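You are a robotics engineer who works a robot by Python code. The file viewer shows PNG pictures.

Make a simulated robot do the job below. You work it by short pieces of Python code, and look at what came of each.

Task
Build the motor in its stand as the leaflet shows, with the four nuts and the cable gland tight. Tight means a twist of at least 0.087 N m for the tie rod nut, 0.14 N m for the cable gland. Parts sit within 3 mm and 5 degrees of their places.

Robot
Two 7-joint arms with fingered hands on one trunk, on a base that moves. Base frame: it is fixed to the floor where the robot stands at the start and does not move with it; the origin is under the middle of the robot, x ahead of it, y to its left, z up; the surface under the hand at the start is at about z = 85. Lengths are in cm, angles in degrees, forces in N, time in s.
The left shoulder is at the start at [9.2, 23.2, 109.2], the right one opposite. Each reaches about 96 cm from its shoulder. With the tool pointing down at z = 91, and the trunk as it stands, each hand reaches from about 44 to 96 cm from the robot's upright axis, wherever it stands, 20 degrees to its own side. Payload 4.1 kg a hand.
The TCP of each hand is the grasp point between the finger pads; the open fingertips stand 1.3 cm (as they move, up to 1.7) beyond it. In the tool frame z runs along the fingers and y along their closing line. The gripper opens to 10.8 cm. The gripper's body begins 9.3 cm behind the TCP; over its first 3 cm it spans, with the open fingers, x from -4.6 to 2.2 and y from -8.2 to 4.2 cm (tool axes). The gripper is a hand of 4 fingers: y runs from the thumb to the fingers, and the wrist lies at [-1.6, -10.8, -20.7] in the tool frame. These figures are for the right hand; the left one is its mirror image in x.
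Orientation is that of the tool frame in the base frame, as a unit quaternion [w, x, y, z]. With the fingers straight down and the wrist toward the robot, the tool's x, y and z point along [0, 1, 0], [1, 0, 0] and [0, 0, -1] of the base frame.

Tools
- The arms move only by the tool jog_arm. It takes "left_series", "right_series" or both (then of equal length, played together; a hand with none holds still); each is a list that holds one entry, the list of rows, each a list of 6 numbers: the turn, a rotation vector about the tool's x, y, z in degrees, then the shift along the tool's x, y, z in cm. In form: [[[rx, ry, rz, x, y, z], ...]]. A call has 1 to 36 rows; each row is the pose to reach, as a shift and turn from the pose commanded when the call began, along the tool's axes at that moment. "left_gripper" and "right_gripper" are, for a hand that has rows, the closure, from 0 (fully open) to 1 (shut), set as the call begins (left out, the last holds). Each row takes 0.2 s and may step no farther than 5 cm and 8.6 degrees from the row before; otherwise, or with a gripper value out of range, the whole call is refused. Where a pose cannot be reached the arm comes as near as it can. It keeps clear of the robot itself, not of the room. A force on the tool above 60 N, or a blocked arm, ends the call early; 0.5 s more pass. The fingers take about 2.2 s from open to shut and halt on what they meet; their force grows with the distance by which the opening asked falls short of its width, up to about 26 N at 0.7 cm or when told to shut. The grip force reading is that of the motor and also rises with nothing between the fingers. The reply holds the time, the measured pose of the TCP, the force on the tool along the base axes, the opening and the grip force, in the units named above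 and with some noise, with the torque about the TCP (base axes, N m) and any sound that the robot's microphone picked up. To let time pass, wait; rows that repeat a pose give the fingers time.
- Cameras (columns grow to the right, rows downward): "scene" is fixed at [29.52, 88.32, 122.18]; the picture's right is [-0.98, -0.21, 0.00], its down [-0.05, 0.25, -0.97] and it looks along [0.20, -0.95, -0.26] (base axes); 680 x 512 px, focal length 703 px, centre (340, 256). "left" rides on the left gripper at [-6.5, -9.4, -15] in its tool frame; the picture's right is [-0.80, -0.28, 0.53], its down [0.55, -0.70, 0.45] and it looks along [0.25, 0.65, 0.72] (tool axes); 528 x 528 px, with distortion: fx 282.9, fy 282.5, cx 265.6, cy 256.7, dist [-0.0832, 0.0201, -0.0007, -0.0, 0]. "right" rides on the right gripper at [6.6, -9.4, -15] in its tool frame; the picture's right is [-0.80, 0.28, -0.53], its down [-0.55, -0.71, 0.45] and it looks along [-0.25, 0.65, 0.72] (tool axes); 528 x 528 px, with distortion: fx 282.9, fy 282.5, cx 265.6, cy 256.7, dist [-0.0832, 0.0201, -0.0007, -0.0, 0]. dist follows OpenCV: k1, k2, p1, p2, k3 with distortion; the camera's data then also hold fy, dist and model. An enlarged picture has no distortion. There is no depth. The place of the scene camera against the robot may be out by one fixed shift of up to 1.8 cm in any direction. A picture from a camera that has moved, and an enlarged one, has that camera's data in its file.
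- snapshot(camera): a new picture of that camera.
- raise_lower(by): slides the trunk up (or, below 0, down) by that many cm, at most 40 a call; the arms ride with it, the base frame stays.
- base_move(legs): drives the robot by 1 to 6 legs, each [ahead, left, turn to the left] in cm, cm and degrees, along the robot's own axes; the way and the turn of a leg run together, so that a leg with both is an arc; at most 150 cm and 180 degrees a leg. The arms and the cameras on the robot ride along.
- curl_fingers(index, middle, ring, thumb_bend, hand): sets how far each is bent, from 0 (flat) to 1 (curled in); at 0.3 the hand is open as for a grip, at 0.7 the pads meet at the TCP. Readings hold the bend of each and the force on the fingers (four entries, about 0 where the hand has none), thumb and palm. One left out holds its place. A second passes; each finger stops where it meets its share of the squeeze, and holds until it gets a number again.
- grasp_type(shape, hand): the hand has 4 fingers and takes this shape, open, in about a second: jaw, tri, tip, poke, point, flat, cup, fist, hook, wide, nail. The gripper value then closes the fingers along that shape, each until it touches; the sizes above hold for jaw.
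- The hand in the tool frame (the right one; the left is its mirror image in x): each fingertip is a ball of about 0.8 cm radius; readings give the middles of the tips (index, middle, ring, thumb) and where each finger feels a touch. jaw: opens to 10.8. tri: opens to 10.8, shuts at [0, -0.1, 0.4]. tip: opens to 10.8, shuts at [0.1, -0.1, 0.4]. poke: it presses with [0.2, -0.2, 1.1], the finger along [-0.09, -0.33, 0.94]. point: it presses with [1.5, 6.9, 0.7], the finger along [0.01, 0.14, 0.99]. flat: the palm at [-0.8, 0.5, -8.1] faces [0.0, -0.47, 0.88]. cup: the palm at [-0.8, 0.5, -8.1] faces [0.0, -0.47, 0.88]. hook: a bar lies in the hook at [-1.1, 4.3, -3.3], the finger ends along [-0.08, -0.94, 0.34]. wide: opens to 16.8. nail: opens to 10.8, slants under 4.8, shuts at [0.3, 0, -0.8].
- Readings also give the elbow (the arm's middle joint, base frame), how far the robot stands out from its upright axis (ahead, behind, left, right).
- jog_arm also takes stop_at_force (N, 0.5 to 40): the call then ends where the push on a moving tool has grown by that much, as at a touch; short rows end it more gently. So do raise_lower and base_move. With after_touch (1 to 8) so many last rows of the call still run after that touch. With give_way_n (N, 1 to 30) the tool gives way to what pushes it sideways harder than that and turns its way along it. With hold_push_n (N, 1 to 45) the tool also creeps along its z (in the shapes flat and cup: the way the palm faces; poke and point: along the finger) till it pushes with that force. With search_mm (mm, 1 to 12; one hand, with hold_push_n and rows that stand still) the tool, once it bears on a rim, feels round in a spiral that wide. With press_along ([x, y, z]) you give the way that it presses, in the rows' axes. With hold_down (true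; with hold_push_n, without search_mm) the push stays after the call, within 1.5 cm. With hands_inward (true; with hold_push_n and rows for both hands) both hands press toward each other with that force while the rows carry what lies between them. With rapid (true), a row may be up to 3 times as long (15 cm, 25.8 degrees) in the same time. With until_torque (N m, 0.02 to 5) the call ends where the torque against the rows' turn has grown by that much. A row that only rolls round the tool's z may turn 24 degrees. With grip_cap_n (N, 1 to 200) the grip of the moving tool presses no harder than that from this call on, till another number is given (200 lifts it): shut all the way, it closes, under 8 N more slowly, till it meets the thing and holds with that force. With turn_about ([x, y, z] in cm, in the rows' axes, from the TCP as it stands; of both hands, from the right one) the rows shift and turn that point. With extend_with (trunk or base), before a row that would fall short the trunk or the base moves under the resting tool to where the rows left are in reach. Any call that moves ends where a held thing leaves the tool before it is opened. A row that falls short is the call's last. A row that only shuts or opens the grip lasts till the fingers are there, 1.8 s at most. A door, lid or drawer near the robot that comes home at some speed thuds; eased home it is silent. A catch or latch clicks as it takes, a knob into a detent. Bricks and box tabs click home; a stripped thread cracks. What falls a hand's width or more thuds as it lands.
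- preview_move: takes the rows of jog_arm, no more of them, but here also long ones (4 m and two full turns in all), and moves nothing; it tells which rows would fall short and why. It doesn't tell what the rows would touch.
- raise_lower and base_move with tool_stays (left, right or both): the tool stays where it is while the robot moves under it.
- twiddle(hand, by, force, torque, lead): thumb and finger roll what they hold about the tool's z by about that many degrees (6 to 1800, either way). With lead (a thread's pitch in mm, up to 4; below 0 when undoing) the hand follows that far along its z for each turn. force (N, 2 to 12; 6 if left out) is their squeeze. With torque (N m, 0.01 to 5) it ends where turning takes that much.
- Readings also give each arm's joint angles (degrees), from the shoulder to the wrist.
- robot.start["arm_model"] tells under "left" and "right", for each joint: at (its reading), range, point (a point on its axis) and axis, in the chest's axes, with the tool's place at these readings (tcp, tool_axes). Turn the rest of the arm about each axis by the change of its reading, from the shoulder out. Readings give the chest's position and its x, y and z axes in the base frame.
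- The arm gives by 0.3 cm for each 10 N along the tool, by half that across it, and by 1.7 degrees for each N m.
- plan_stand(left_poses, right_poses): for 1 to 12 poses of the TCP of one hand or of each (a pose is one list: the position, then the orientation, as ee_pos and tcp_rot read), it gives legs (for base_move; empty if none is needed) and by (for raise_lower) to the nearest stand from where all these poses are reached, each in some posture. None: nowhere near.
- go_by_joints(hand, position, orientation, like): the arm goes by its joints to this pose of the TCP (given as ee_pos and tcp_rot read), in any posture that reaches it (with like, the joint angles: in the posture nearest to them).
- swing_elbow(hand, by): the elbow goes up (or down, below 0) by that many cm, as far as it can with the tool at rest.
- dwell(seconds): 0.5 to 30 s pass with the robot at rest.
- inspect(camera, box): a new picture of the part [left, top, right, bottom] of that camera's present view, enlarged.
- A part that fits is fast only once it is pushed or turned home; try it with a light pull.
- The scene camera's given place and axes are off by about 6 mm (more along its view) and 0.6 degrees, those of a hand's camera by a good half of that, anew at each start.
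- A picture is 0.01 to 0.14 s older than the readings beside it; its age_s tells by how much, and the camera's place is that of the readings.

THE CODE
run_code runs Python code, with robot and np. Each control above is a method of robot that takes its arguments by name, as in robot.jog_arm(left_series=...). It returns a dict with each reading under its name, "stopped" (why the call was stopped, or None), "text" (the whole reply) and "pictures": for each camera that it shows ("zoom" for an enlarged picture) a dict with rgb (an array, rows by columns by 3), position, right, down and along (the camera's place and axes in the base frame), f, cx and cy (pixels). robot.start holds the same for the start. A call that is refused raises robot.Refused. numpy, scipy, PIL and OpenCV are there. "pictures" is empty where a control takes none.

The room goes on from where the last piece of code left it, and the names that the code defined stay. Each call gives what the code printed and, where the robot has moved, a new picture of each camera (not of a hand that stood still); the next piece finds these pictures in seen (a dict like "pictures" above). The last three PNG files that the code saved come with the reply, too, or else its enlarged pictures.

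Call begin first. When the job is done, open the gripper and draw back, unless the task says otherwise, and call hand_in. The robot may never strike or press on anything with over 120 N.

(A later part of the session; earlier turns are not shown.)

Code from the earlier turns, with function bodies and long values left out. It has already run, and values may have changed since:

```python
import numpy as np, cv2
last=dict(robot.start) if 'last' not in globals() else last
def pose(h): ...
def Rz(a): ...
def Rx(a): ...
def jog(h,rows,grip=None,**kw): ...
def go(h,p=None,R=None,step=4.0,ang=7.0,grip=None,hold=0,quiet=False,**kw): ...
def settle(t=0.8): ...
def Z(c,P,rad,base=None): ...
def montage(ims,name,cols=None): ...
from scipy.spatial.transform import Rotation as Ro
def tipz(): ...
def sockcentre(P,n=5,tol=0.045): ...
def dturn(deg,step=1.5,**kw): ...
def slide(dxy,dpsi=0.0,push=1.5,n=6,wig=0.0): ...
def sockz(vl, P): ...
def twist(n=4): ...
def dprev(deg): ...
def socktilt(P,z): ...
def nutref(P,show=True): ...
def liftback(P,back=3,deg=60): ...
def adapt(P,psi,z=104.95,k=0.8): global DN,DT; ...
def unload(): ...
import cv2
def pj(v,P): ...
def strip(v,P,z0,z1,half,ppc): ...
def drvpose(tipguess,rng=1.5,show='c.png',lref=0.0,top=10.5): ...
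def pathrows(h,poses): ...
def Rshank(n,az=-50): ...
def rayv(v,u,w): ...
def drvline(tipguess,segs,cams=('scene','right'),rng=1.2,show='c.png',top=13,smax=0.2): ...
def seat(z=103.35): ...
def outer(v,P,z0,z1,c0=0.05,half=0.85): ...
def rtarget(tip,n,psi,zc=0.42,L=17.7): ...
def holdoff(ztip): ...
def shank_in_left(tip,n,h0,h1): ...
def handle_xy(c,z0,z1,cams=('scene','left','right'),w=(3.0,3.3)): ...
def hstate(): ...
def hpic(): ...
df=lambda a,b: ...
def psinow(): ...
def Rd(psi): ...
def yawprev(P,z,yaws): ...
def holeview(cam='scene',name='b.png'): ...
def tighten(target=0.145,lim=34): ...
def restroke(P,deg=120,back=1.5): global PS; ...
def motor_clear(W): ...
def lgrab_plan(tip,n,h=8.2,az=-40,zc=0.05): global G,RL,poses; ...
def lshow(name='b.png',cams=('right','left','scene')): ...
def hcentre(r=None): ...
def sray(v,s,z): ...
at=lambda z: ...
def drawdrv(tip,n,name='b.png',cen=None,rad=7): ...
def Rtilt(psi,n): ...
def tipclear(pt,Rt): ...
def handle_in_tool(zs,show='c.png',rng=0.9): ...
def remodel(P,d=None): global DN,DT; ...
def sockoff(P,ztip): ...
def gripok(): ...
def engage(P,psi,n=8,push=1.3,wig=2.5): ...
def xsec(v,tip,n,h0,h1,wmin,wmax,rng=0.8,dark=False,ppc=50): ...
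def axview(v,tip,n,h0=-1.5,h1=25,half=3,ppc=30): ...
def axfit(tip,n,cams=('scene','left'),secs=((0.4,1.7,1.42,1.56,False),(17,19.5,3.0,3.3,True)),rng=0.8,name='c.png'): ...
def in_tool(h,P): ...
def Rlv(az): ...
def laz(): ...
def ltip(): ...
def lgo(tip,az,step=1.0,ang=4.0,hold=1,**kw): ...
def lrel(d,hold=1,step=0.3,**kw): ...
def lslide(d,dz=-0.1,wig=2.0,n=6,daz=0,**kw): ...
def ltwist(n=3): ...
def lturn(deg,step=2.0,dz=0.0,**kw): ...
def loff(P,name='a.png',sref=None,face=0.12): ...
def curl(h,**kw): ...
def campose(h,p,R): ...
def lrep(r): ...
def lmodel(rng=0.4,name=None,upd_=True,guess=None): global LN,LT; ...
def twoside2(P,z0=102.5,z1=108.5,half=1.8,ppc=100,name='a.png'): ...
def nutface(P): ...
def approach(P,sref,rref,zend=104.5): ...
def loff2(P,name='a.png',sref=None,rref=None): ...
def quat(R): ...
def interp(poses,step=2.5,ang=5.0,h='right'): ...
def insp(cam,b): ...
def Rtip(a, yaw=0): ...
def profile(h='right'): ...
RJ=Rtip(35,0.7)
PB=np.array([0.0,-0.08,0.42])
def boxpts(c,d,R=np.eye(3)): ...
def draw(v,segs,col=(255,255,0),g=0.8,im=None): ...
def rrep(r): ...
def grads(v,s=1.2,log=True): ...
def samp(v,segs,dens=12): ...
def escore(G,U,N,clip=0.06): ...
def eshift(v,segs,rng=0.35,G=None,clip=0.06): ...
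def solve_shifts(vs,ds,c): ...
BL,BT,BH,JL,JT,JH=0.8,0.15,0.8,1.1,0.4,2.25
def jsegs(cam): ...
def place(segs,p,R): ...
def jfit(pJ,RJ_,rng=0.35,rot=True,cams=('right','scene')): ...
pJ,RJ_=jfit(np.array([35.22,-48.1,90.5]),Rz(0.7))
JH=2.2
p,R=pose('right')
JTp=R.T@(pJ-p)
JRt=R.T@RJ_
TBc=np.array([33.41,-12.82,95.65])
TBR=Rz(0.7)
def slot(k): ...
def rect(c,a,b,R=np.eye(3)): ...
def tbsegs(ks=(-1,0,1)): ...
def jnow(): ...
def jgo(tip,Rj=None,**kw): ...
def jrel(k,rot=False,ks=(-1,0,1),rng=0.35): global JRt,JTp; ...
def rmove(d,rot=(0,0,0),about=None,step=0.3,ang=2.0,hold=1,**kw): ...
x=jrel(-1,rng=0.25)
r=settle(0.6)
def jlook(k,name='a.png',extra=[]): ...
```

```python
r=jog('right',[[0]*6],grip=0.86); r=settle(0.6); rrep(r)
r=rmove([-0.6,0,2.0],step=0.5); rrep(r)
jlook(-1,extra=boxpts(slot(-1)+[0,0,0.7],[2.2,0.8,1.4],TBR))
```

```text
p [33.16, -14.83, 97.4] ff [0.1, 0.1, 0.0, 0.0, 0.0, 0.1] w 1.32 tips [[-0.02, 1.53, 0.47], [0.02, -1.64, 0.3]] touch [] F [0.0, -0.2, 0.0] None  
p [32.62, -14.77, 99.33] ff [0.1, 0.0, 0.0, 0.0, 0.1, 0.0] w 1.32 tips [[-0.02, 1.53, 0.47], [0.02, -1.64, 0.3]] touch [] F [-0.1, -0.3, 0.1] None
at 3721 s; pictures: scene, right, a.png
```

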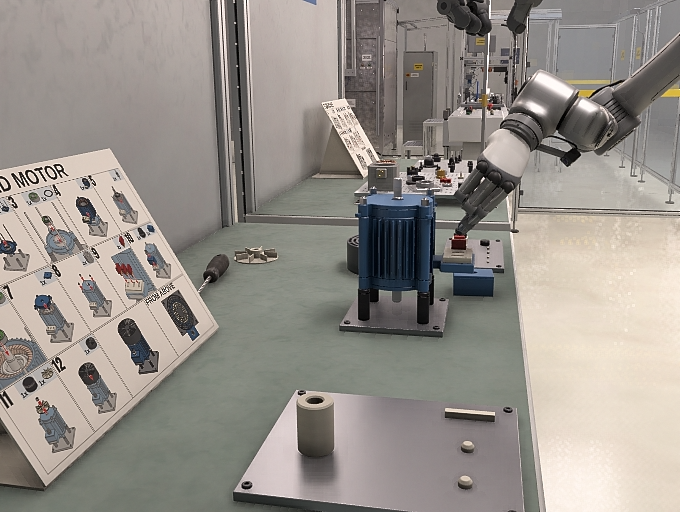

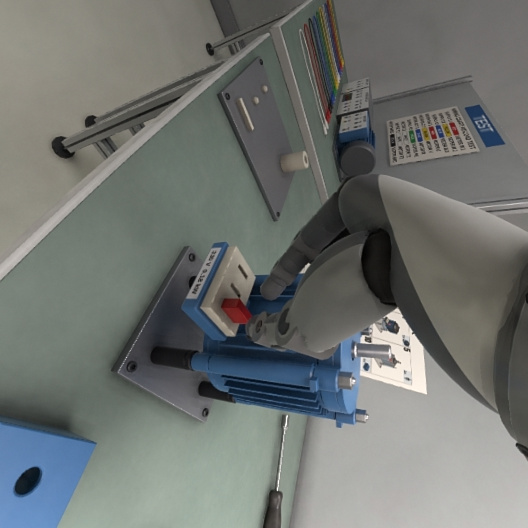

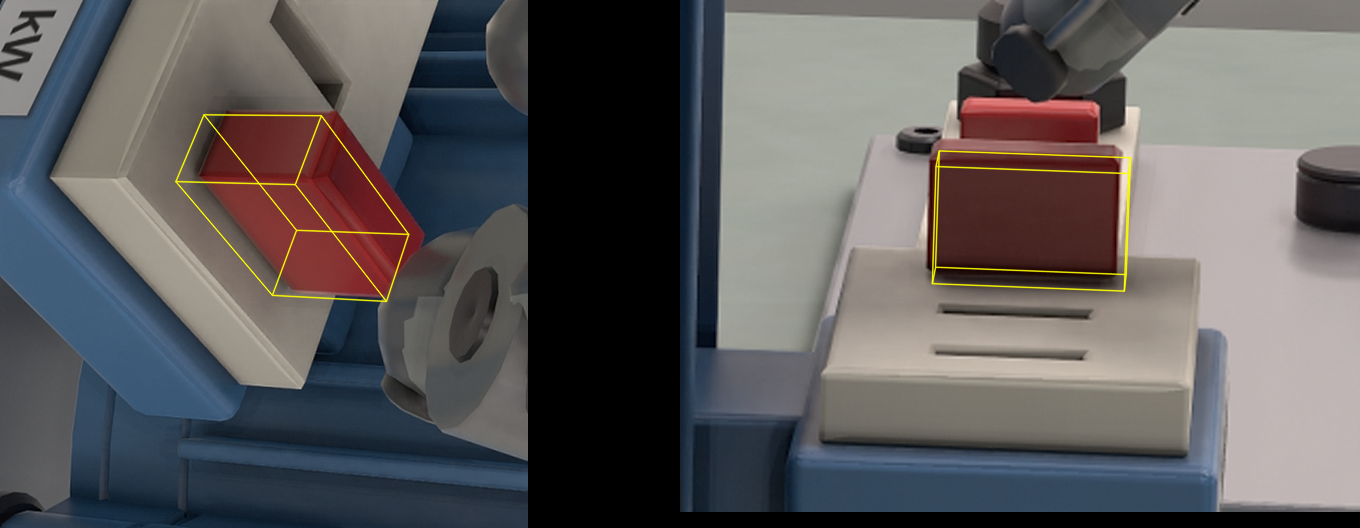

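```python
r=jog('right',[[0]*6],grip=1.0,grip_cap_n=6)
def jpress(k,F=8):
    tgt=slot(k)+[-0.1,-0.25,1.4+0.15+0.9]
    r=go('right',tgt+[0,0,0.3]-RJ@PB,RJ,step=0.5,quiet=True,hold=1)
    r=rmove([0,0,-1.4],step=0.1,hold=0,stop_at_force=F); rrep(r); print(r['text'][-200:] if 'click' in r['text'] else ''); print('ball z',(pose('right')[0]+RJ@PB))
    return r
r=jpress(-1)
jlook(-1,extra=boxpts(slot(-1)+[0,0,0.7],[2.2,0.8,1.4],TBR))
```

```text
p [33.01, -14.88, 98.22] ff [0.0, 0.0, 0.1, 0.1, 0.0, 0.0] w 0.0 tips [[0.27, 0.04, 0.29], [0.06, -0.72, 0.52]] touch [] F [-1.1, -0.8, 2.3] stopped in row 12 (right hand): the force on the tool changed by as much as was asked; the commanded pose now lies on the row's line, as far along as the tool got snap 

ball z [ 33.25 -14.96  97.88]
at 3726 s; pictures: scene, right, a.png
```

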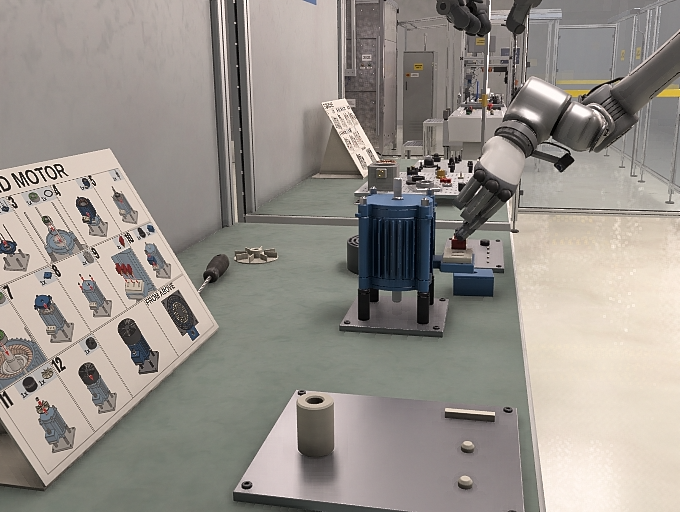

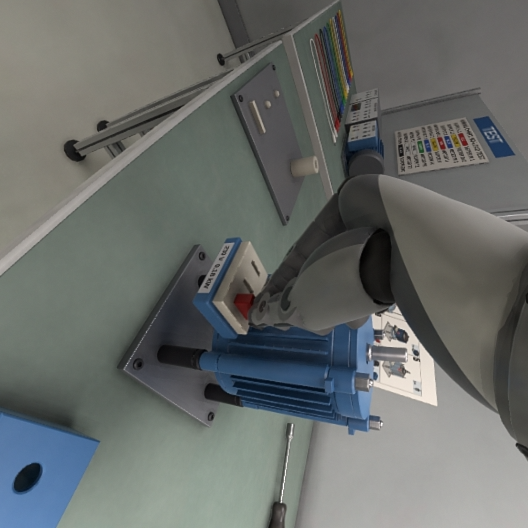

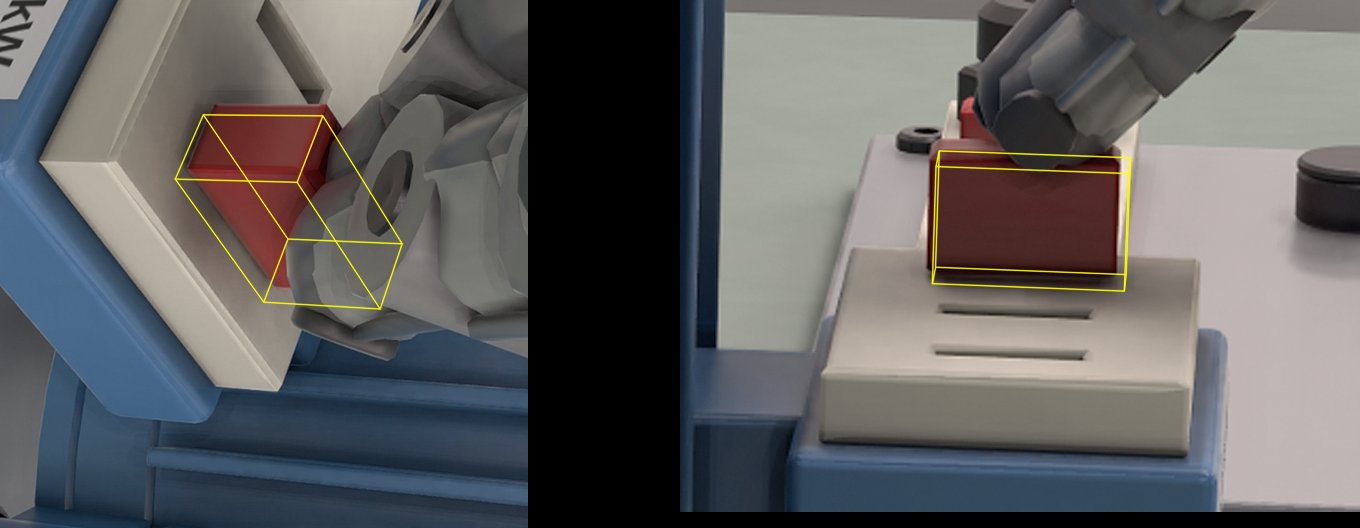

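```python
print([l for l in r['text'].split('\n') if 'snap' in l])
r=rmove([0,0,0.8],step=0.4); r=jog('right',[[0]*6],grip=0.84)
r=go('right',slot(-1)+[-0.05,-0.2,1.1]-RJ@PB,RJ,step=0.4,quiet=True,hold=1,stop_at_force=3); rrep(r)
r=jog('right',[[0]*6],grip=1.0,grip_cap_n=6); r=settle(0.6); rrep(r); F0=np.array(r['right_mean force'])
r=rmove([0,0,0.4],step=0.05,hold=0,stop_at_force=2.5); r=settle(0.6); rrep(r); print(np.array(r['right_mean force'])-F0)
jlook(-1,extra=boxpts(slot(-1)+[0,0,0.7],[2.2,0.8,1.4],TBR))
```

```text
['heard: snap']
p [32.96, -14.97, 97.23] ff [0.1, 0.0, 0.1, 0.1, 0.1, 0.1] w 1.75 tips [[0.08, 1.58, 0.41], [-0.01, -1.65, 0.32]] touch [] F [0.9, -0.4, -0.1] None  
p [32.96, -14.93, 97.3] ff [5.6, 0.0, 0.0, 0.1, 4.5, 0.0] w 0.51 tips [[0.1, 1.06, 0.41], [0.04, -0.81, 0.29]] touch [[0.21, 0.51, 0.49], [0.11, -0.34, 0.32]] F [-0.9, 1.2, 0.5] None  
p [32.98, -14.97, 97.32] ff [5.9, 0.0, 0.1, 0.0, 4.1, 0.0] w 0.57 tips [[0.1, 1.11, 0.51], [0.08, -0.83, 0.18]] touch [[0.07, 0.67, 0.5], [0.12, -0.17, 0.2]] F [-0.8, 2.4, -0.1] None  
[-1.1   0.97 -0.15]
at 3733 s; pictures: scene, right, a.png
```

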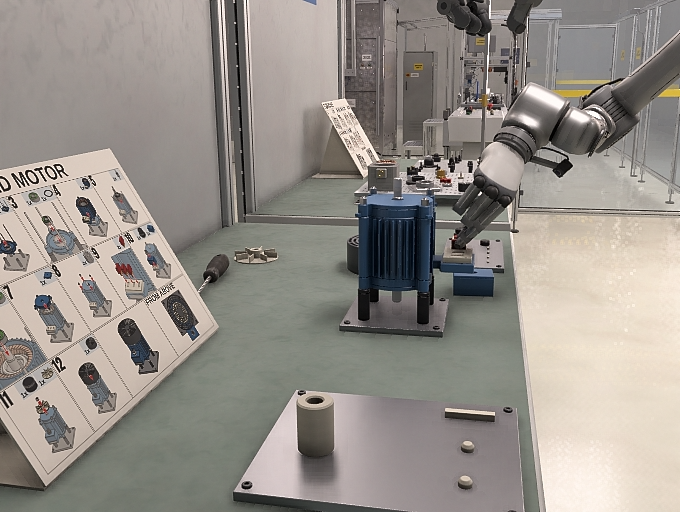

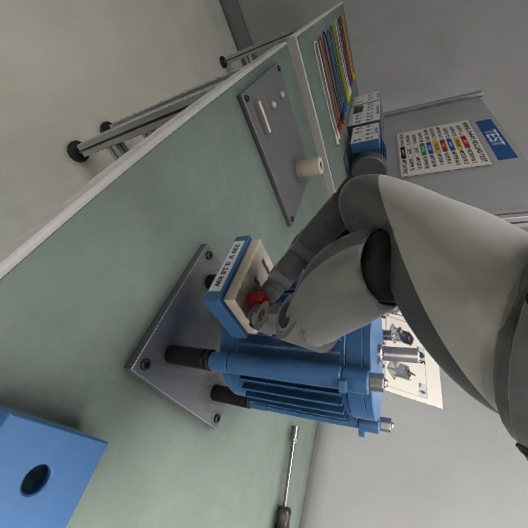

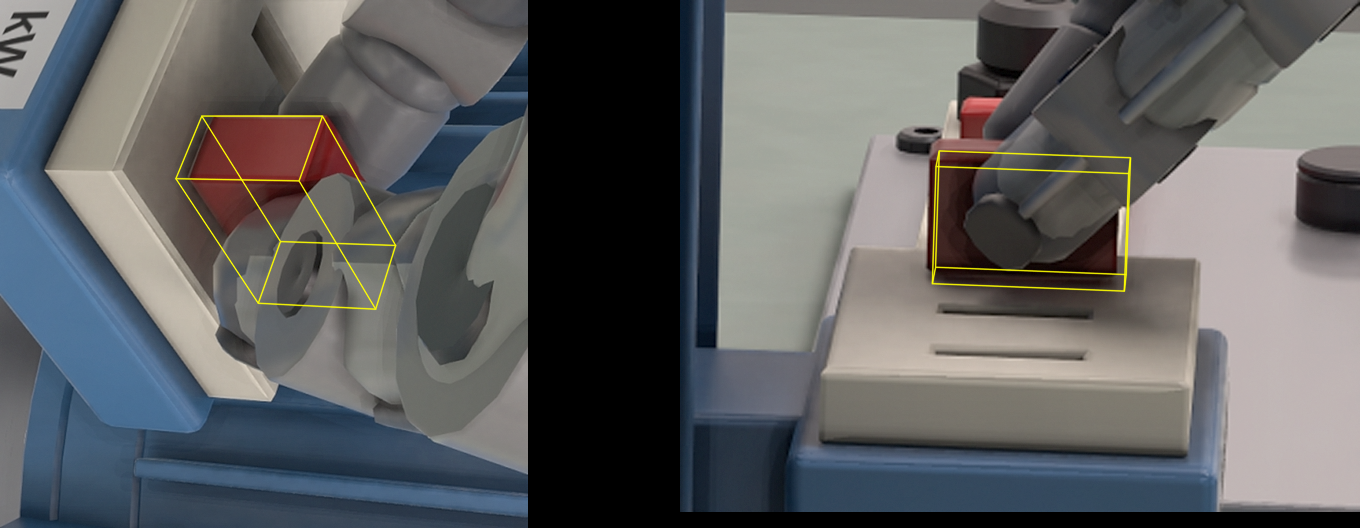

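```python
JT0=np.array([1.03,0.0,1.81])+RJ.T@np.array([0,0,-0.08])
r=jog('right',[[0]*6],grip=0.84); r=rmove([-0.6,0,2.2],step=0.6,hold=0)
def bsegs(cam):
    if cam=='right':
        return [np.array(s,float) for s in ([[-JL,-JT,BH],[-JL,JT,BH],[-JL,JT,JH],[-JL,-JT,JH],[-JL,-JT,BH]],[[-JL,-JT,BH],[0.2,-JT,BH]],[[-JL,JT,JH],[0.6,JT,JH]])]
    return [np.array(s,float) for s in ([[JL,JT,BH+0.3],[JL,JT,JH]],[[JL,-JT,JH],[0.2,-JT,JH]],[[-JL,JT,BH],[-JL,JT,BH+0.7]])]
def bfit(pJ,rng=0.35):
    cams=('right','scene'); vs=[Z(c,pJ+[0,0,1.4],2.6) for c in cams]; out=[eshift(v,place(bsegs(c),pJ,TBR),rng) for c,v in zip(cams,vs)]
    x,res=solve_shifts(vs,[o[0] for o in out],pJ); montage([draw(v,place(bsegs(c),pJ+o[0],TBR)) for c,v,o in zip(cams,vs,out)],'a.png',2)
    e=RJ@(in_tool('right',pJ+x)-JT0); print('jumper',pJ+x,'res %.2f'%res,'move',e); return pJ+x,e
def jabove(pJ):
    r=go('right',[31,-20,102],RJ,step=3,quiet=True); r=go('right',pJ+[-2,0,9]-RJ@JT0,RJ,step=3.5,quiet=True,grip=0.83)
    r=go('right',pJ+[0,0,2.0]-RJ@JT0,RJ,step=1.5,quiet=True,hold=2)
    pJ,e=bfit(pJ); r=rmove(e*[1,1,0]+[0,0,-1.2],step=0.4,hold=1,stop_at_force=3); return bfit(pJ)
pJ2,e=jabove(np.array([35.15,-51.75,86.12]))
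```

```text
jumper [ 35.3  -51.83  86.13] res 0.08 move [ 0.33  0.   -1.96]
jumper [ 35.27 -51.7   86.1 ] res 0.18 move [-0.22  0.12 -0.86]
at 3743 s; pictures: scene, right, a.png
```

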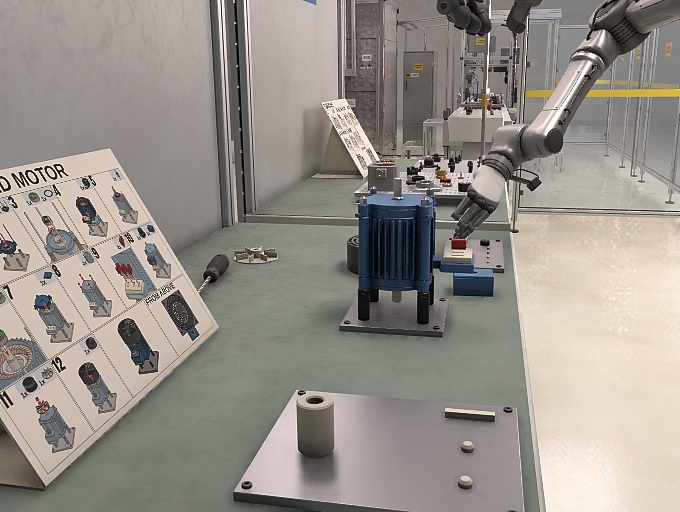

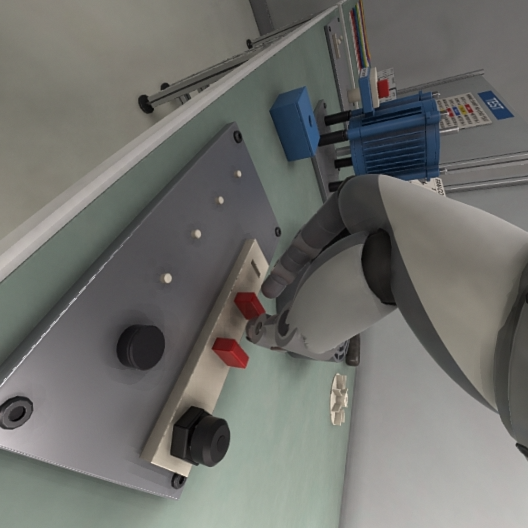

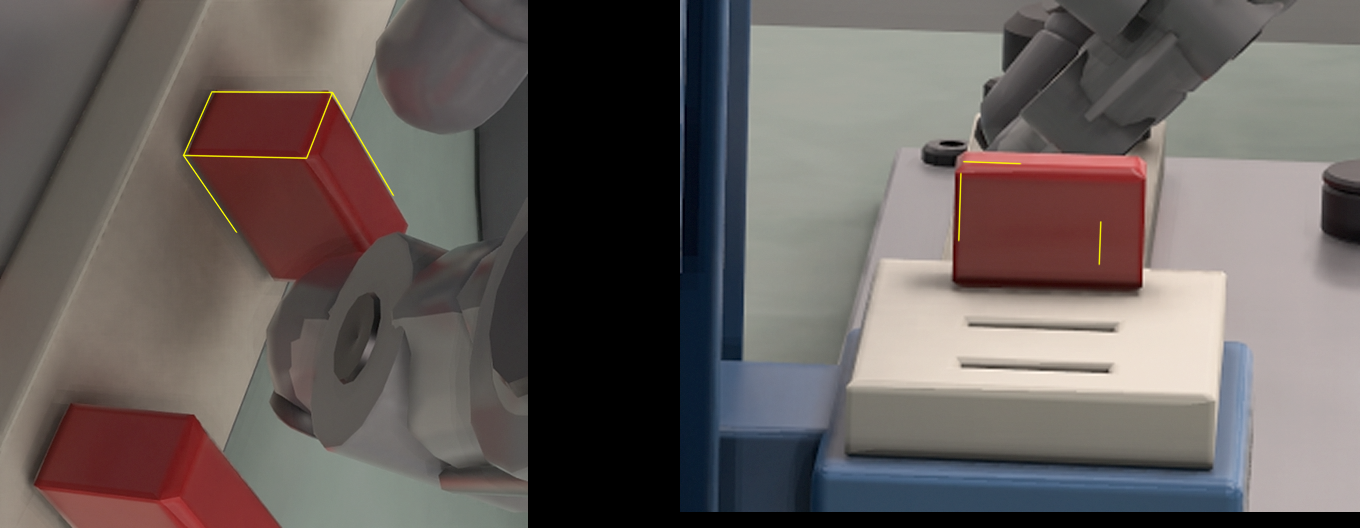

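```python
def bfit(pJ,rng=0.35):
    v=Z('right',pJ+[0,0,1.4],2.6); s,sc=eshift(v,place(bsegs('right'),pJ,TBR),rng); q=pJ+s; d=q-np.array(v['position']); d/=np.linalg.norm(d)
    t=-(d[[0,2]]@(q-pJ)[[0,2]])/(d[[0,2]]@d[[0,2]]); q=q+t*d
    montage([draw(v,place(bsegs('right'),q,TBR))],'a.png',1)
    e=RJ@(in_tool('right',q)-JT0); print('jumper',q,'move',e); return q,e
J2=np.array([35.15,-51.75,86.12])
q,e=bfit(J2)
r=rmove(e,step=0.25,hold=2,stop_at_force=3); q,e=bfit(J2)
if np.linalg.norm(e)>0.15: r=rmove(e*0.8,step=0.25,hold=2,stop_at_force=3); q,e=bfit(J2)
```

```text
jumper [ 35.11 -51.73  86.07] move [-0.38  0.08 -0.89]
jumper [ 35.18 -51.68  86.16] move [0.33 0.16 0.13]
jumper [ 35.19 -51.7   86.18] move [-0.06 -0.05  0.09]
at 3746 s; pictures: scene, right, a.png
```

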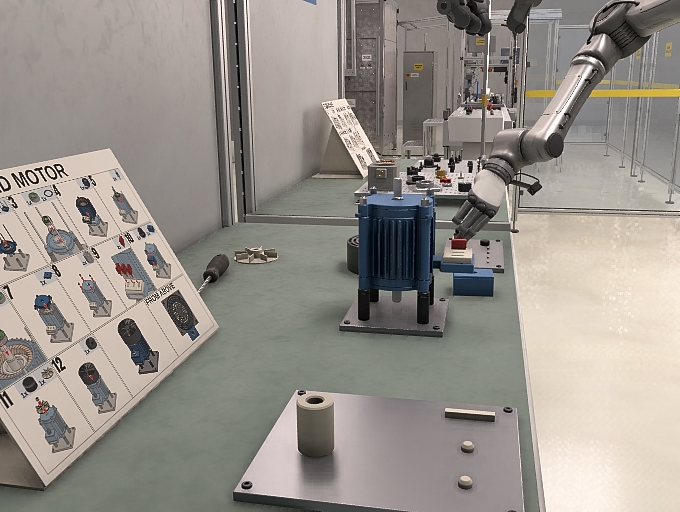

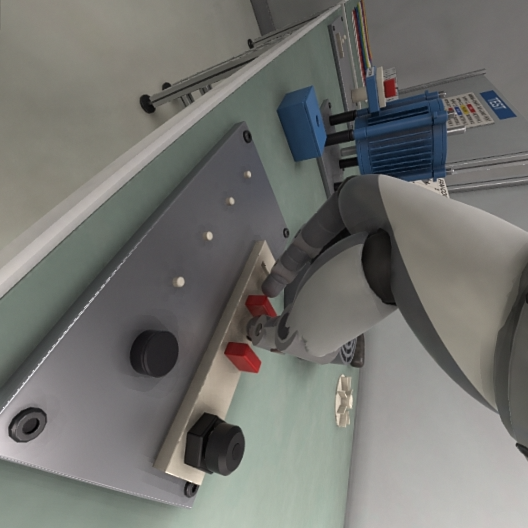

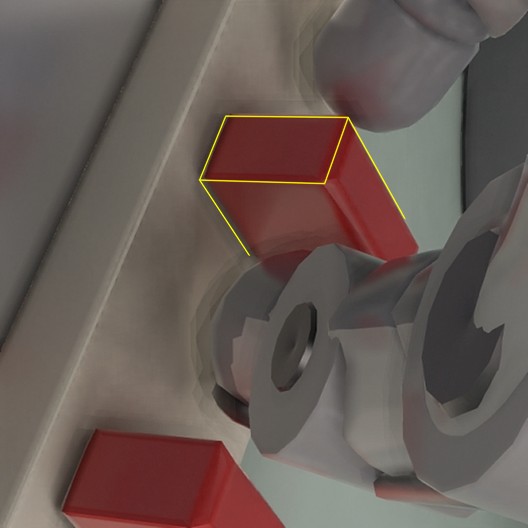

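```python
def jtake(k):
    global JTp,JRt
    r=jog('right',[[0]*6],grip=1.0,grip_cap_n=6); r=settle(0.5); rrep(r)
    r=rmove([0,0,1.4],step=0.25,hold=0,stop_at_force=8); r=rmove([0,0,3],step=1,hold=1); rrep(r)
    if r['right_finger forces'][0]<1: print('no hold'); return None
    JTp=JT0.copy(); JRt=RJ.T@TBR
    r=jgo([32,-44,101],step=3); r=jgo(slot(k)+[-2,0,5],step=3.5); r=jgo(slot(k)+[0,0,2.3],step=1,hold=2); rrep(r)
    return jrel(k,rot=True,ks=[j for j in (0,1) if j>=k],rng=0.45)
x=jtake(0); print(JTp)
```

```text
p [35.0, -51.74, 88.17] ff [4.9, 0.0, 0.0, 0.0, 3.8, 0.0] w 0.31 tips [[0.08, 0.71, 0.52], [0.02, -1.14, 0.41]] touch [[0.2, 0.6, 0.75], [0.03, -0.72, 0.45]] F [-0.4, -0.7, 1.8] None  
p [35.09, -51.45, 92.87] ff [2.7, 0.0, 0.0, 0.0, 2.8, 0.0] w 0.3 tips [[0.27, 0.9, 0.51], [0.01, -1.16, 0.26]] touch [[0.04, 0.3, 0.35], [0.05, -0.47, 0.34]] F [0.2, -0.6, 0.3] None  
p [32.91, -12.81, 100.09] ff [2.7, 0.1, 0.0, 0.0, 2.7, 0.0] w 0.34 tips [[0.07, 0.9, 0.51], [0.01, -1.16, 0.26]] touch [[0.1, 0.34, 0.49], [0.13, -0.48, 0.35]] F [0.8, 0.7, 0.1] None  
jumper [ 33.   -12.85  98.16] res 0.12 rot [-4.03 -1.03  0.84] [0.241, 0.244]
  blade - slot [-0.39 -0.04  2.51] res 0.02 block shifts [array([-0.08,  0.03, -0.06]), array([ 0.04, -0.01,  0.07])]
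[ 1.04 -0.04  1.63]
at 3758 s; pictures: scene, right, a.png
```

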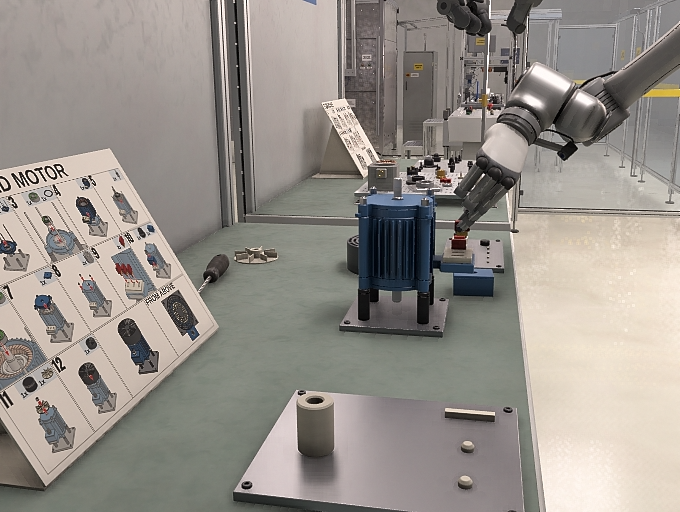

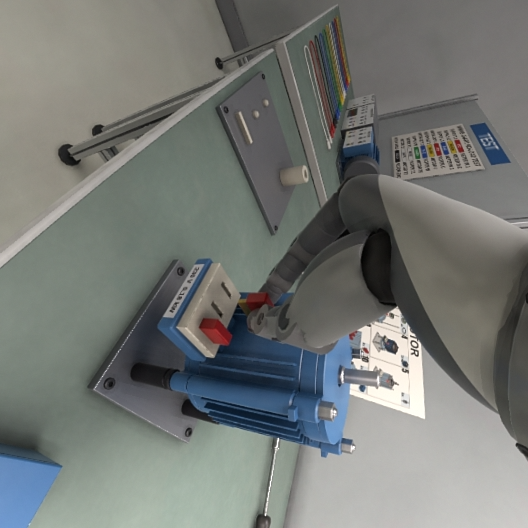

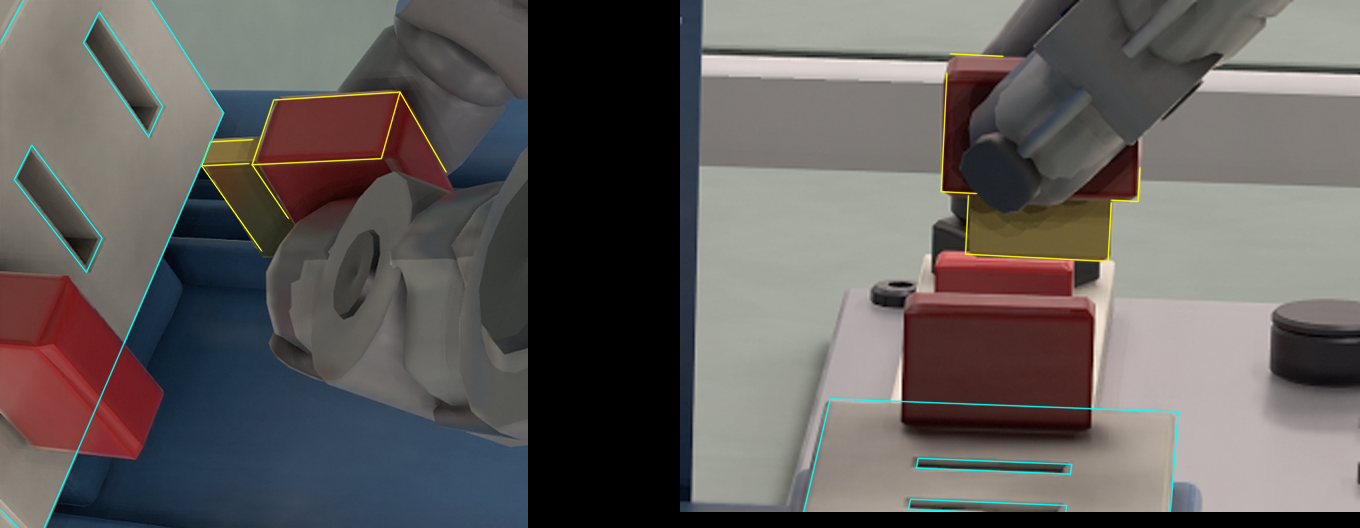

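```python
def jsquare(lean,x,dz):
    Rj=jnow()[1]; rot=np.degrees(Ro.from_matrix(TBR@Rx(lean)@Rj.T).as_rotvec()); return rmove([-x[0],-x[1],dz],rot=rot,about=JTp,hold=1,stop_at_force=3)
r=jsquare(-12,x,-1.4); x=jrel(0,rot=True,ks=[0,1],rng=0.3)
r=rmove([-x[0]*0.9,-x[1]*0.9,0.55-x[2]],stop_at_force=3); x=jrel(0,ks=[0,1],rng=0.25)
r=rmove([-x[0]*0.8,-x[1]*0.8,0.2-x[2]],stop_at_force=3); x=jrel(0,ks=[0,1],rng=0.25); rrep(r)
```

```text
jumper [ 33.33 -12.57  96.69] res 0.17 rot [-11.71   4.     1.96] [0.236, 0.243]
  blade - slot [-0.08  0.18  1.  ] res 0.08 block shifts [array([-0.06,  0.07,  0.  ]), array([ 0.04, -0.01,  0.06])]
jumper [ 33.47 -12.89  96.31] res 0.10 rot [-11.85   4.     2.03] [0.236, 0.242]
  blade - slot [ 0.08 -0.15  0.65] res 0.04 block shifts [array([-0.12,  0.08, -0.04]), array([ 0.04, -0.01,  0.06])]
jumper [ 33.39 -12.76  95.75] res 0.09 rot [-11.85   4.     2.03] [0.232, 0.239]
  blade - slot [ 0.01 -0.01  0.11] res 0.05 block shifts [array([-0.12,  0.07, -0.06]), array([ 0.04, -0.  ,  0.05])]
p [33.42, -12.41, 97.81] ff [2.7, 0.0, 0.0, 0.0, 3.1, 0.1] w 0.34 tips [[0.07, 0.9, 0.51], [0.01, -1.16, 0.26]] touch [[0.1, 0.23, 0.36], [0.12, -0.67, 0.42]] F [-0.5, 0.5, 0.0] None
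at 3761 s; pictures: scene, right, a.png
```

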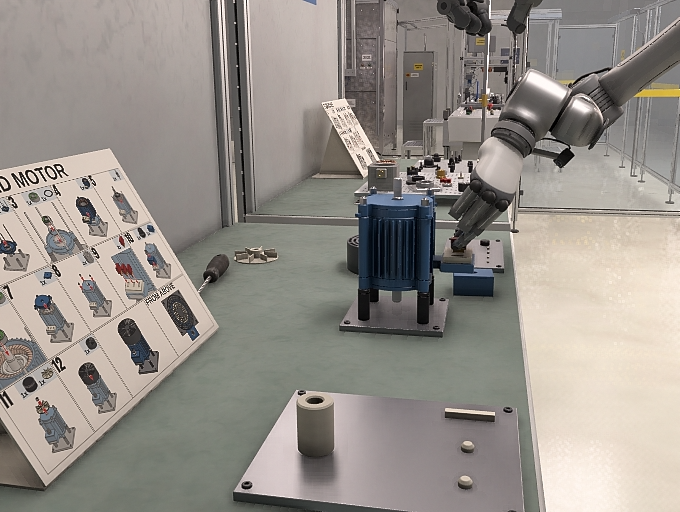

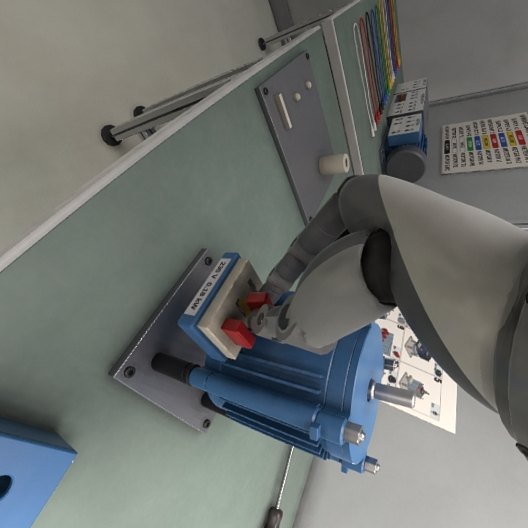

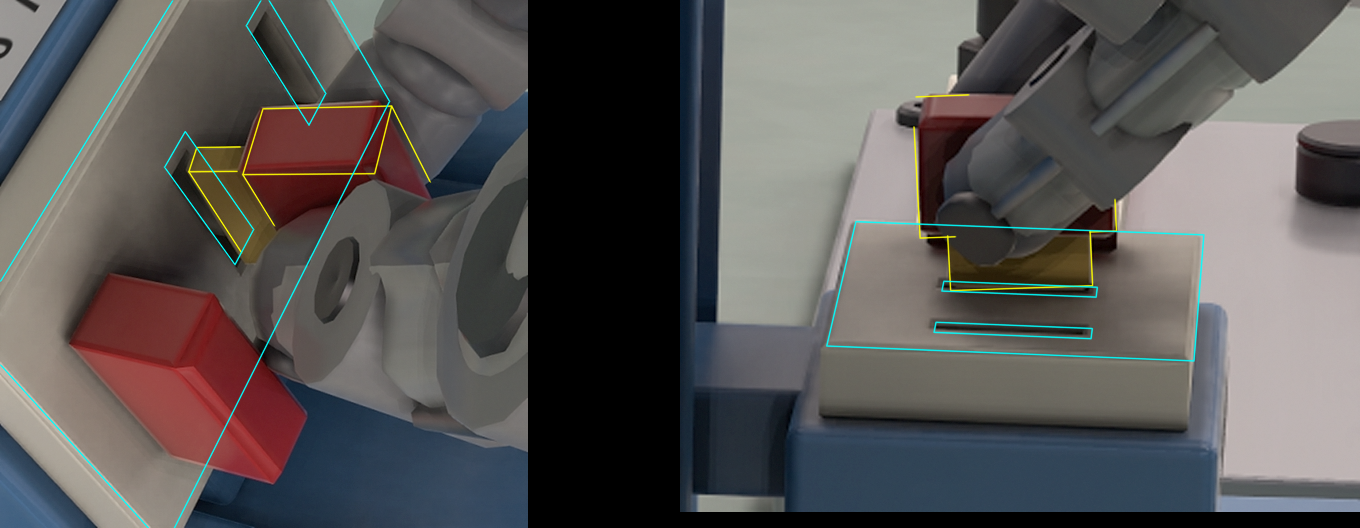

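```python
r=rmove([0,-0.05,-0.48],step=0.08,hold=0,stop_at_force=2.0); r=settle(0.6); rrep(r); print(r['right_mean force']); jlook(0)
```

```text
p [33.19, -12.36, 97.76] ff [3.4, 0.0, 0.0, 0.0, 4.6, 0.0] w 0.53 tips [[0.16, 0.89, 0.44], [0.13, -1.21, 0.32]] touch [[0.11, 0.33, 0.33], [0.23, -0.91, 0.45]] F [1.0, 1.4, 0.7] None  
[0.7, 0.83, 0.7]
at 3763 s; pictures: scene, a.png
```

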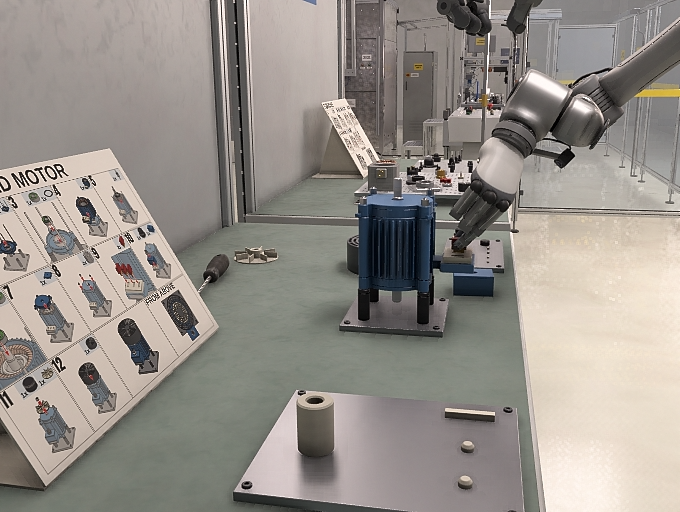

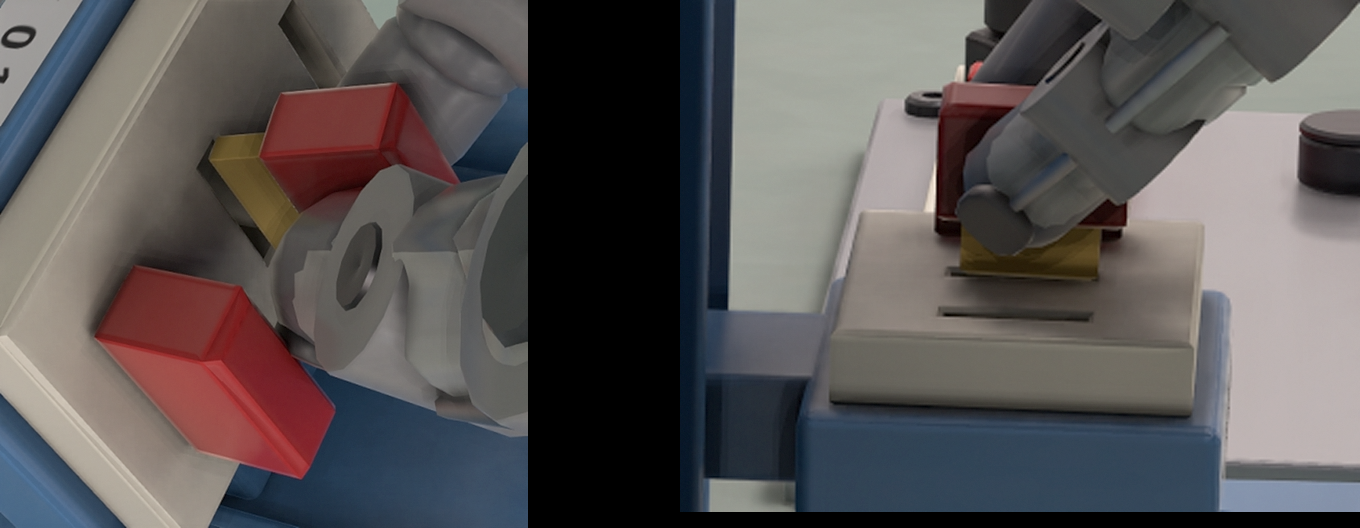

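```python
r=rmove([0,0.1,1.0],step=0.3,hold=0)
pJ,Rj=jfit(*jnow(),rot=True,rng=0.35); p,R=pose('right'); JTp=R.T@(pJ-p); JRt=R.T@Rj; print(JTp)
r=jgo(slot(1)+[0,0,1.1],step=0.5,ang=3,hold=1); x=jrel(1,rot=True,ks=[0,1],rng=0.3)
r=jsquare(0,x*0.9,0.6-x[2]); x=jrel(1,ks=[0,1],rng=0.25)
r=rmove([-x[0]*0.8,-x[1]*0.8,0.2-x[2]],stop_at_force=3); x=jrel(1,ks=[0,1],rng=0.25); rrep(r)
```

```text
jumper [ 33.17 -12.74  96.76] res 0.11 rot [-12.9    2.92   2.89] [0.235, 0.244]
[ 1.01 -0.23  1.74]
jumper [ 33.5 -10.7  96.8] res 0.10 rot [ 1.97 -2.09 -1.46] [0.244, 0.245]
  blade - slot [0.11 0.14 1.13] res 0.01 block shifts [array([-0.08,  0.07, -0.01]), array([ 0.05, -0.01,  0.07])]
jumper [ 33.41 -10.94  96.33] res 0.11 rot [0.03 0.17 0.99] [0.237, 0.245]
  blade - slot [ 0.01 -0.07  0.66] res 0.04 block shifts [array([-0.04,  0.04,  0.  ]), array([ 0.04, -0.  ,  0.05])]
jumper [ 33.41 -10.79  95.94] res 0.06 rot [-0.01  0.18  0.74] [0.237, 0.245]
  blade - slot [0.02 0.05 0.23] res 0.00 block shifts [array([-0.05,  0.07,  0.05]), array([ 0.04, -0.01,  0.07])]
p [33.34, -11.05, 97.92] ff [2.8, 0.0, 0.0, 0.0, 2.6, 0.1] w 0.45 tips [[0.13, 0.92, 0.45], [0.04, -1.15, 0.25]] touch [[0.07, 0.27, 0.41], [0.04, -0.51, 0.44]] F [-0.3, -0.4, -0.1] None
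at 3767 s; pictures: scene, right, a.png
```

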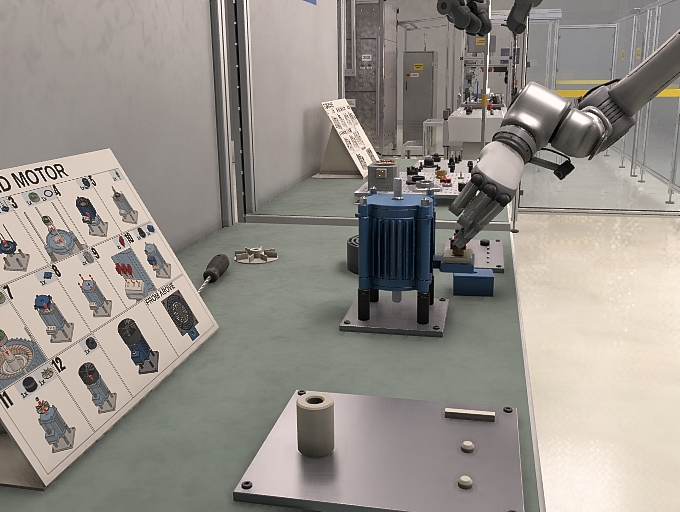

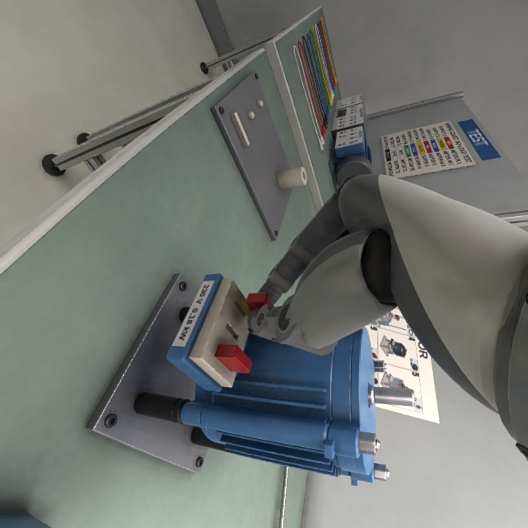

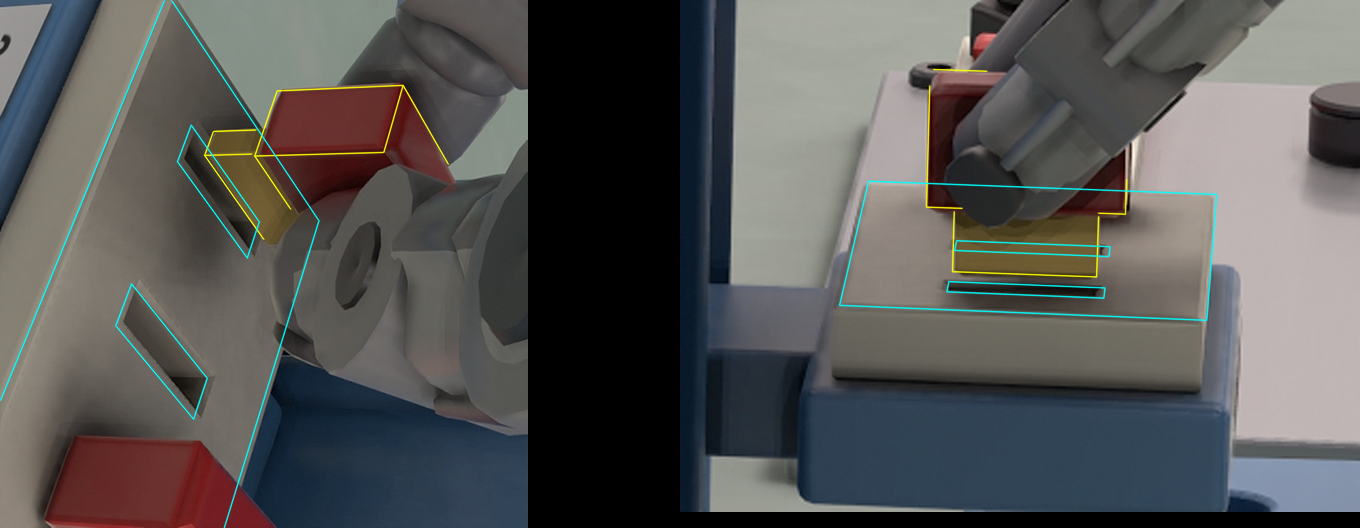

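```python
r=rmove([-0.01,-0.04,-0.7],step=0.1,hold=0,stop_at_force=2.0); r=settle(0.5); rrep(r); jlook(1,'b.png')
x=jrel(1,ks=[0],rng=0.25)
```

```text
p [33.47, -10.96, 97.06] ff [1.4, 0.0, 0.1, 0.0, 0.7, 0.0] w 0.45 tips [[0.11, 0.67, 0.38], [0.08, -0.9, 0.23]] touch [[0.06, 0.47, 0.38], [0.29, -0.75, 0.65]] F [0.2, 2.4, 1.3] None  
jumper [ 33.53 -10.71  94.82] res 0.12 rot [-0.01  0.03  0.73] [0.196, 0.195]
  blade - slot [ 0.11  0.06 -0.83] res 0.19 block shifts [array([-0.08,  0.09,  0.03]), array([0.07, 0.01, 0.01])]
at 3770 s; pictures: scene, right, b.png, a.png
```

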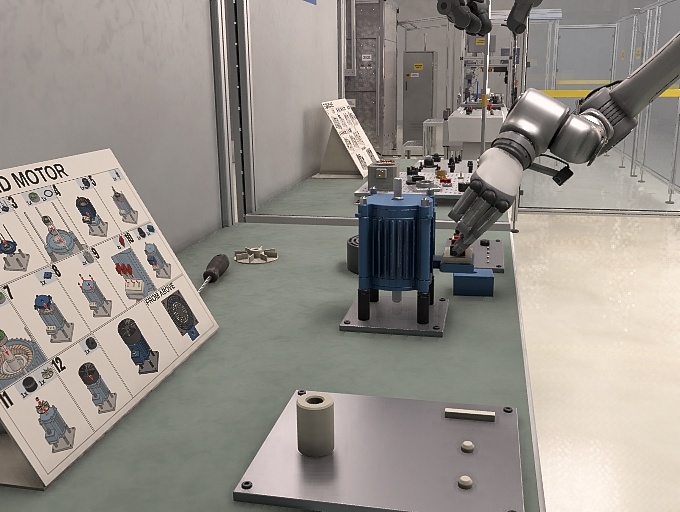

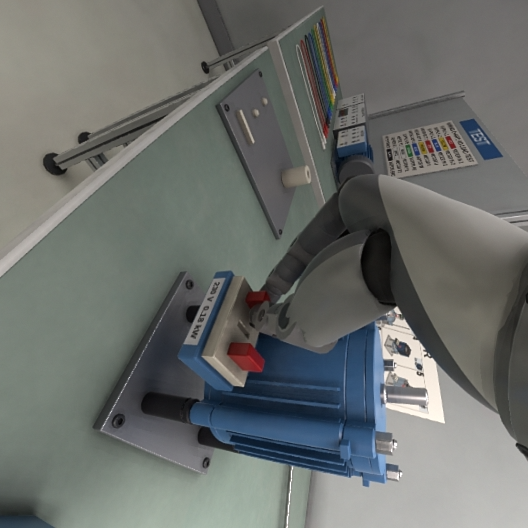

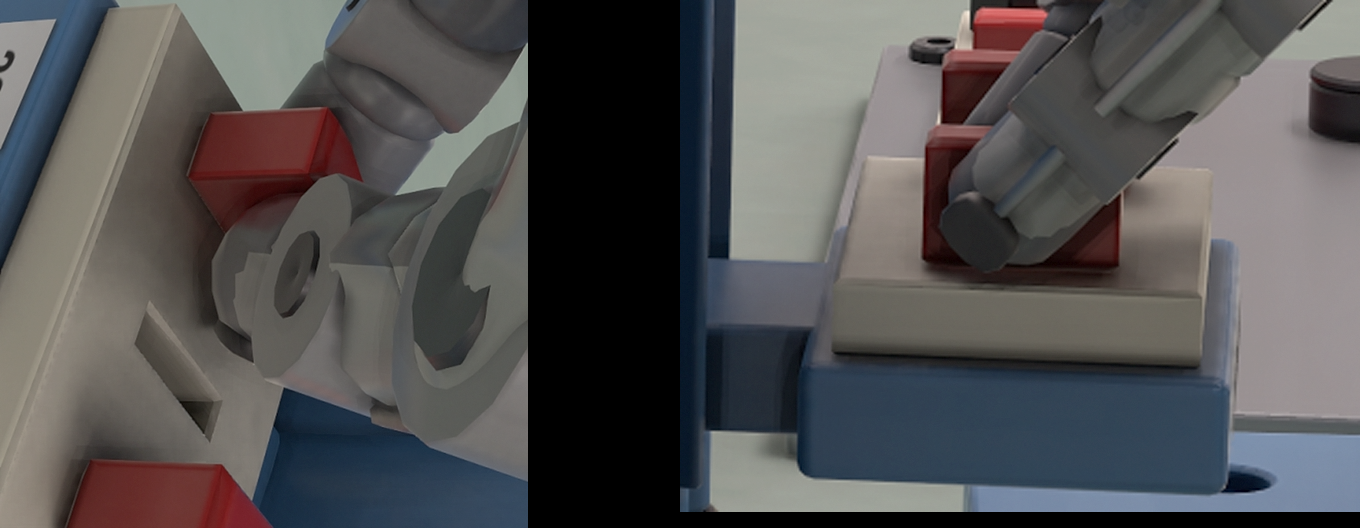

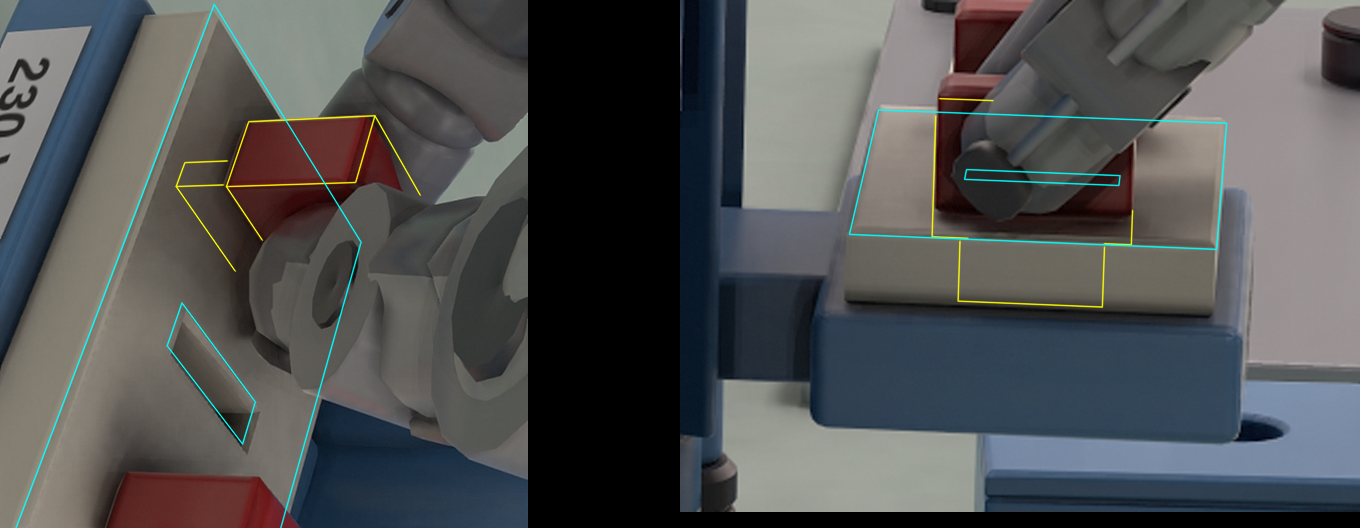

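```python
r=jog('right',[[0]*6],grip=0.85); print(r.get('heard'))
RJ2=Rx(-4)@RJ
def seatfit(k):
    q0=slot(k)+[0.04,0,-0.66]; vs=[Z(c,q0+[0,0,1.4],2.6) for c in ('right','scene')]; out=[eshift(v,place(bsegs(c),q0,TBR),0.3) for c,v in zip(('right','scene'),vs)]
    x,res=solve_shifts(vs,[o[0] for o in out],q0); q=q0+x; p,R=pose('right'); ims=[]
    for c,v,o in zip(('right','scene'),vs,out):
        im=draw(v,place(bsegs(c),q0+o[0],TBR))
        for i in (0,3):
            u=pj(v,p+R@np.array(last['right_fingertips'][i])); cv2.circle(im,(int(u[0]),int(u[1])),3,(0,255,0),-1)
        ims.append(im)
    montage(ims,'a.png',2); tips=[p+R@np.array(last['right_fingertips'][i])-q for i in (0,3)]; print('q',q,'res %.2f'%res,'index',tips[0],'thumb',tips[1]); return q,tips
r=go('right',[33.25,-11.0,97.7],RJ2,step=0.3,ang=3,quiet=True); r=rmove([0,0,-0.4],hold=2); rrep(r)
q,tips=seatfit(1)
```

```text
None
p [33.07, -10.87, 97.46] ff [0.0, 0.0, 0.0, 0.0, 0.0, 0.0] w 1.71 tips [[0.12, 1.49, 0.4], [0.03, -1.59, 0.29]] touch [] F [0.6, -0.9, 0.5] None  
q [ 33.42 -10.93  94.92] res 0.18 index [-0.24  1.52  2.04] thumb [-0.19 -1.54  2.4 ]
at 3774 s; pictures: scene, right, a.png
```

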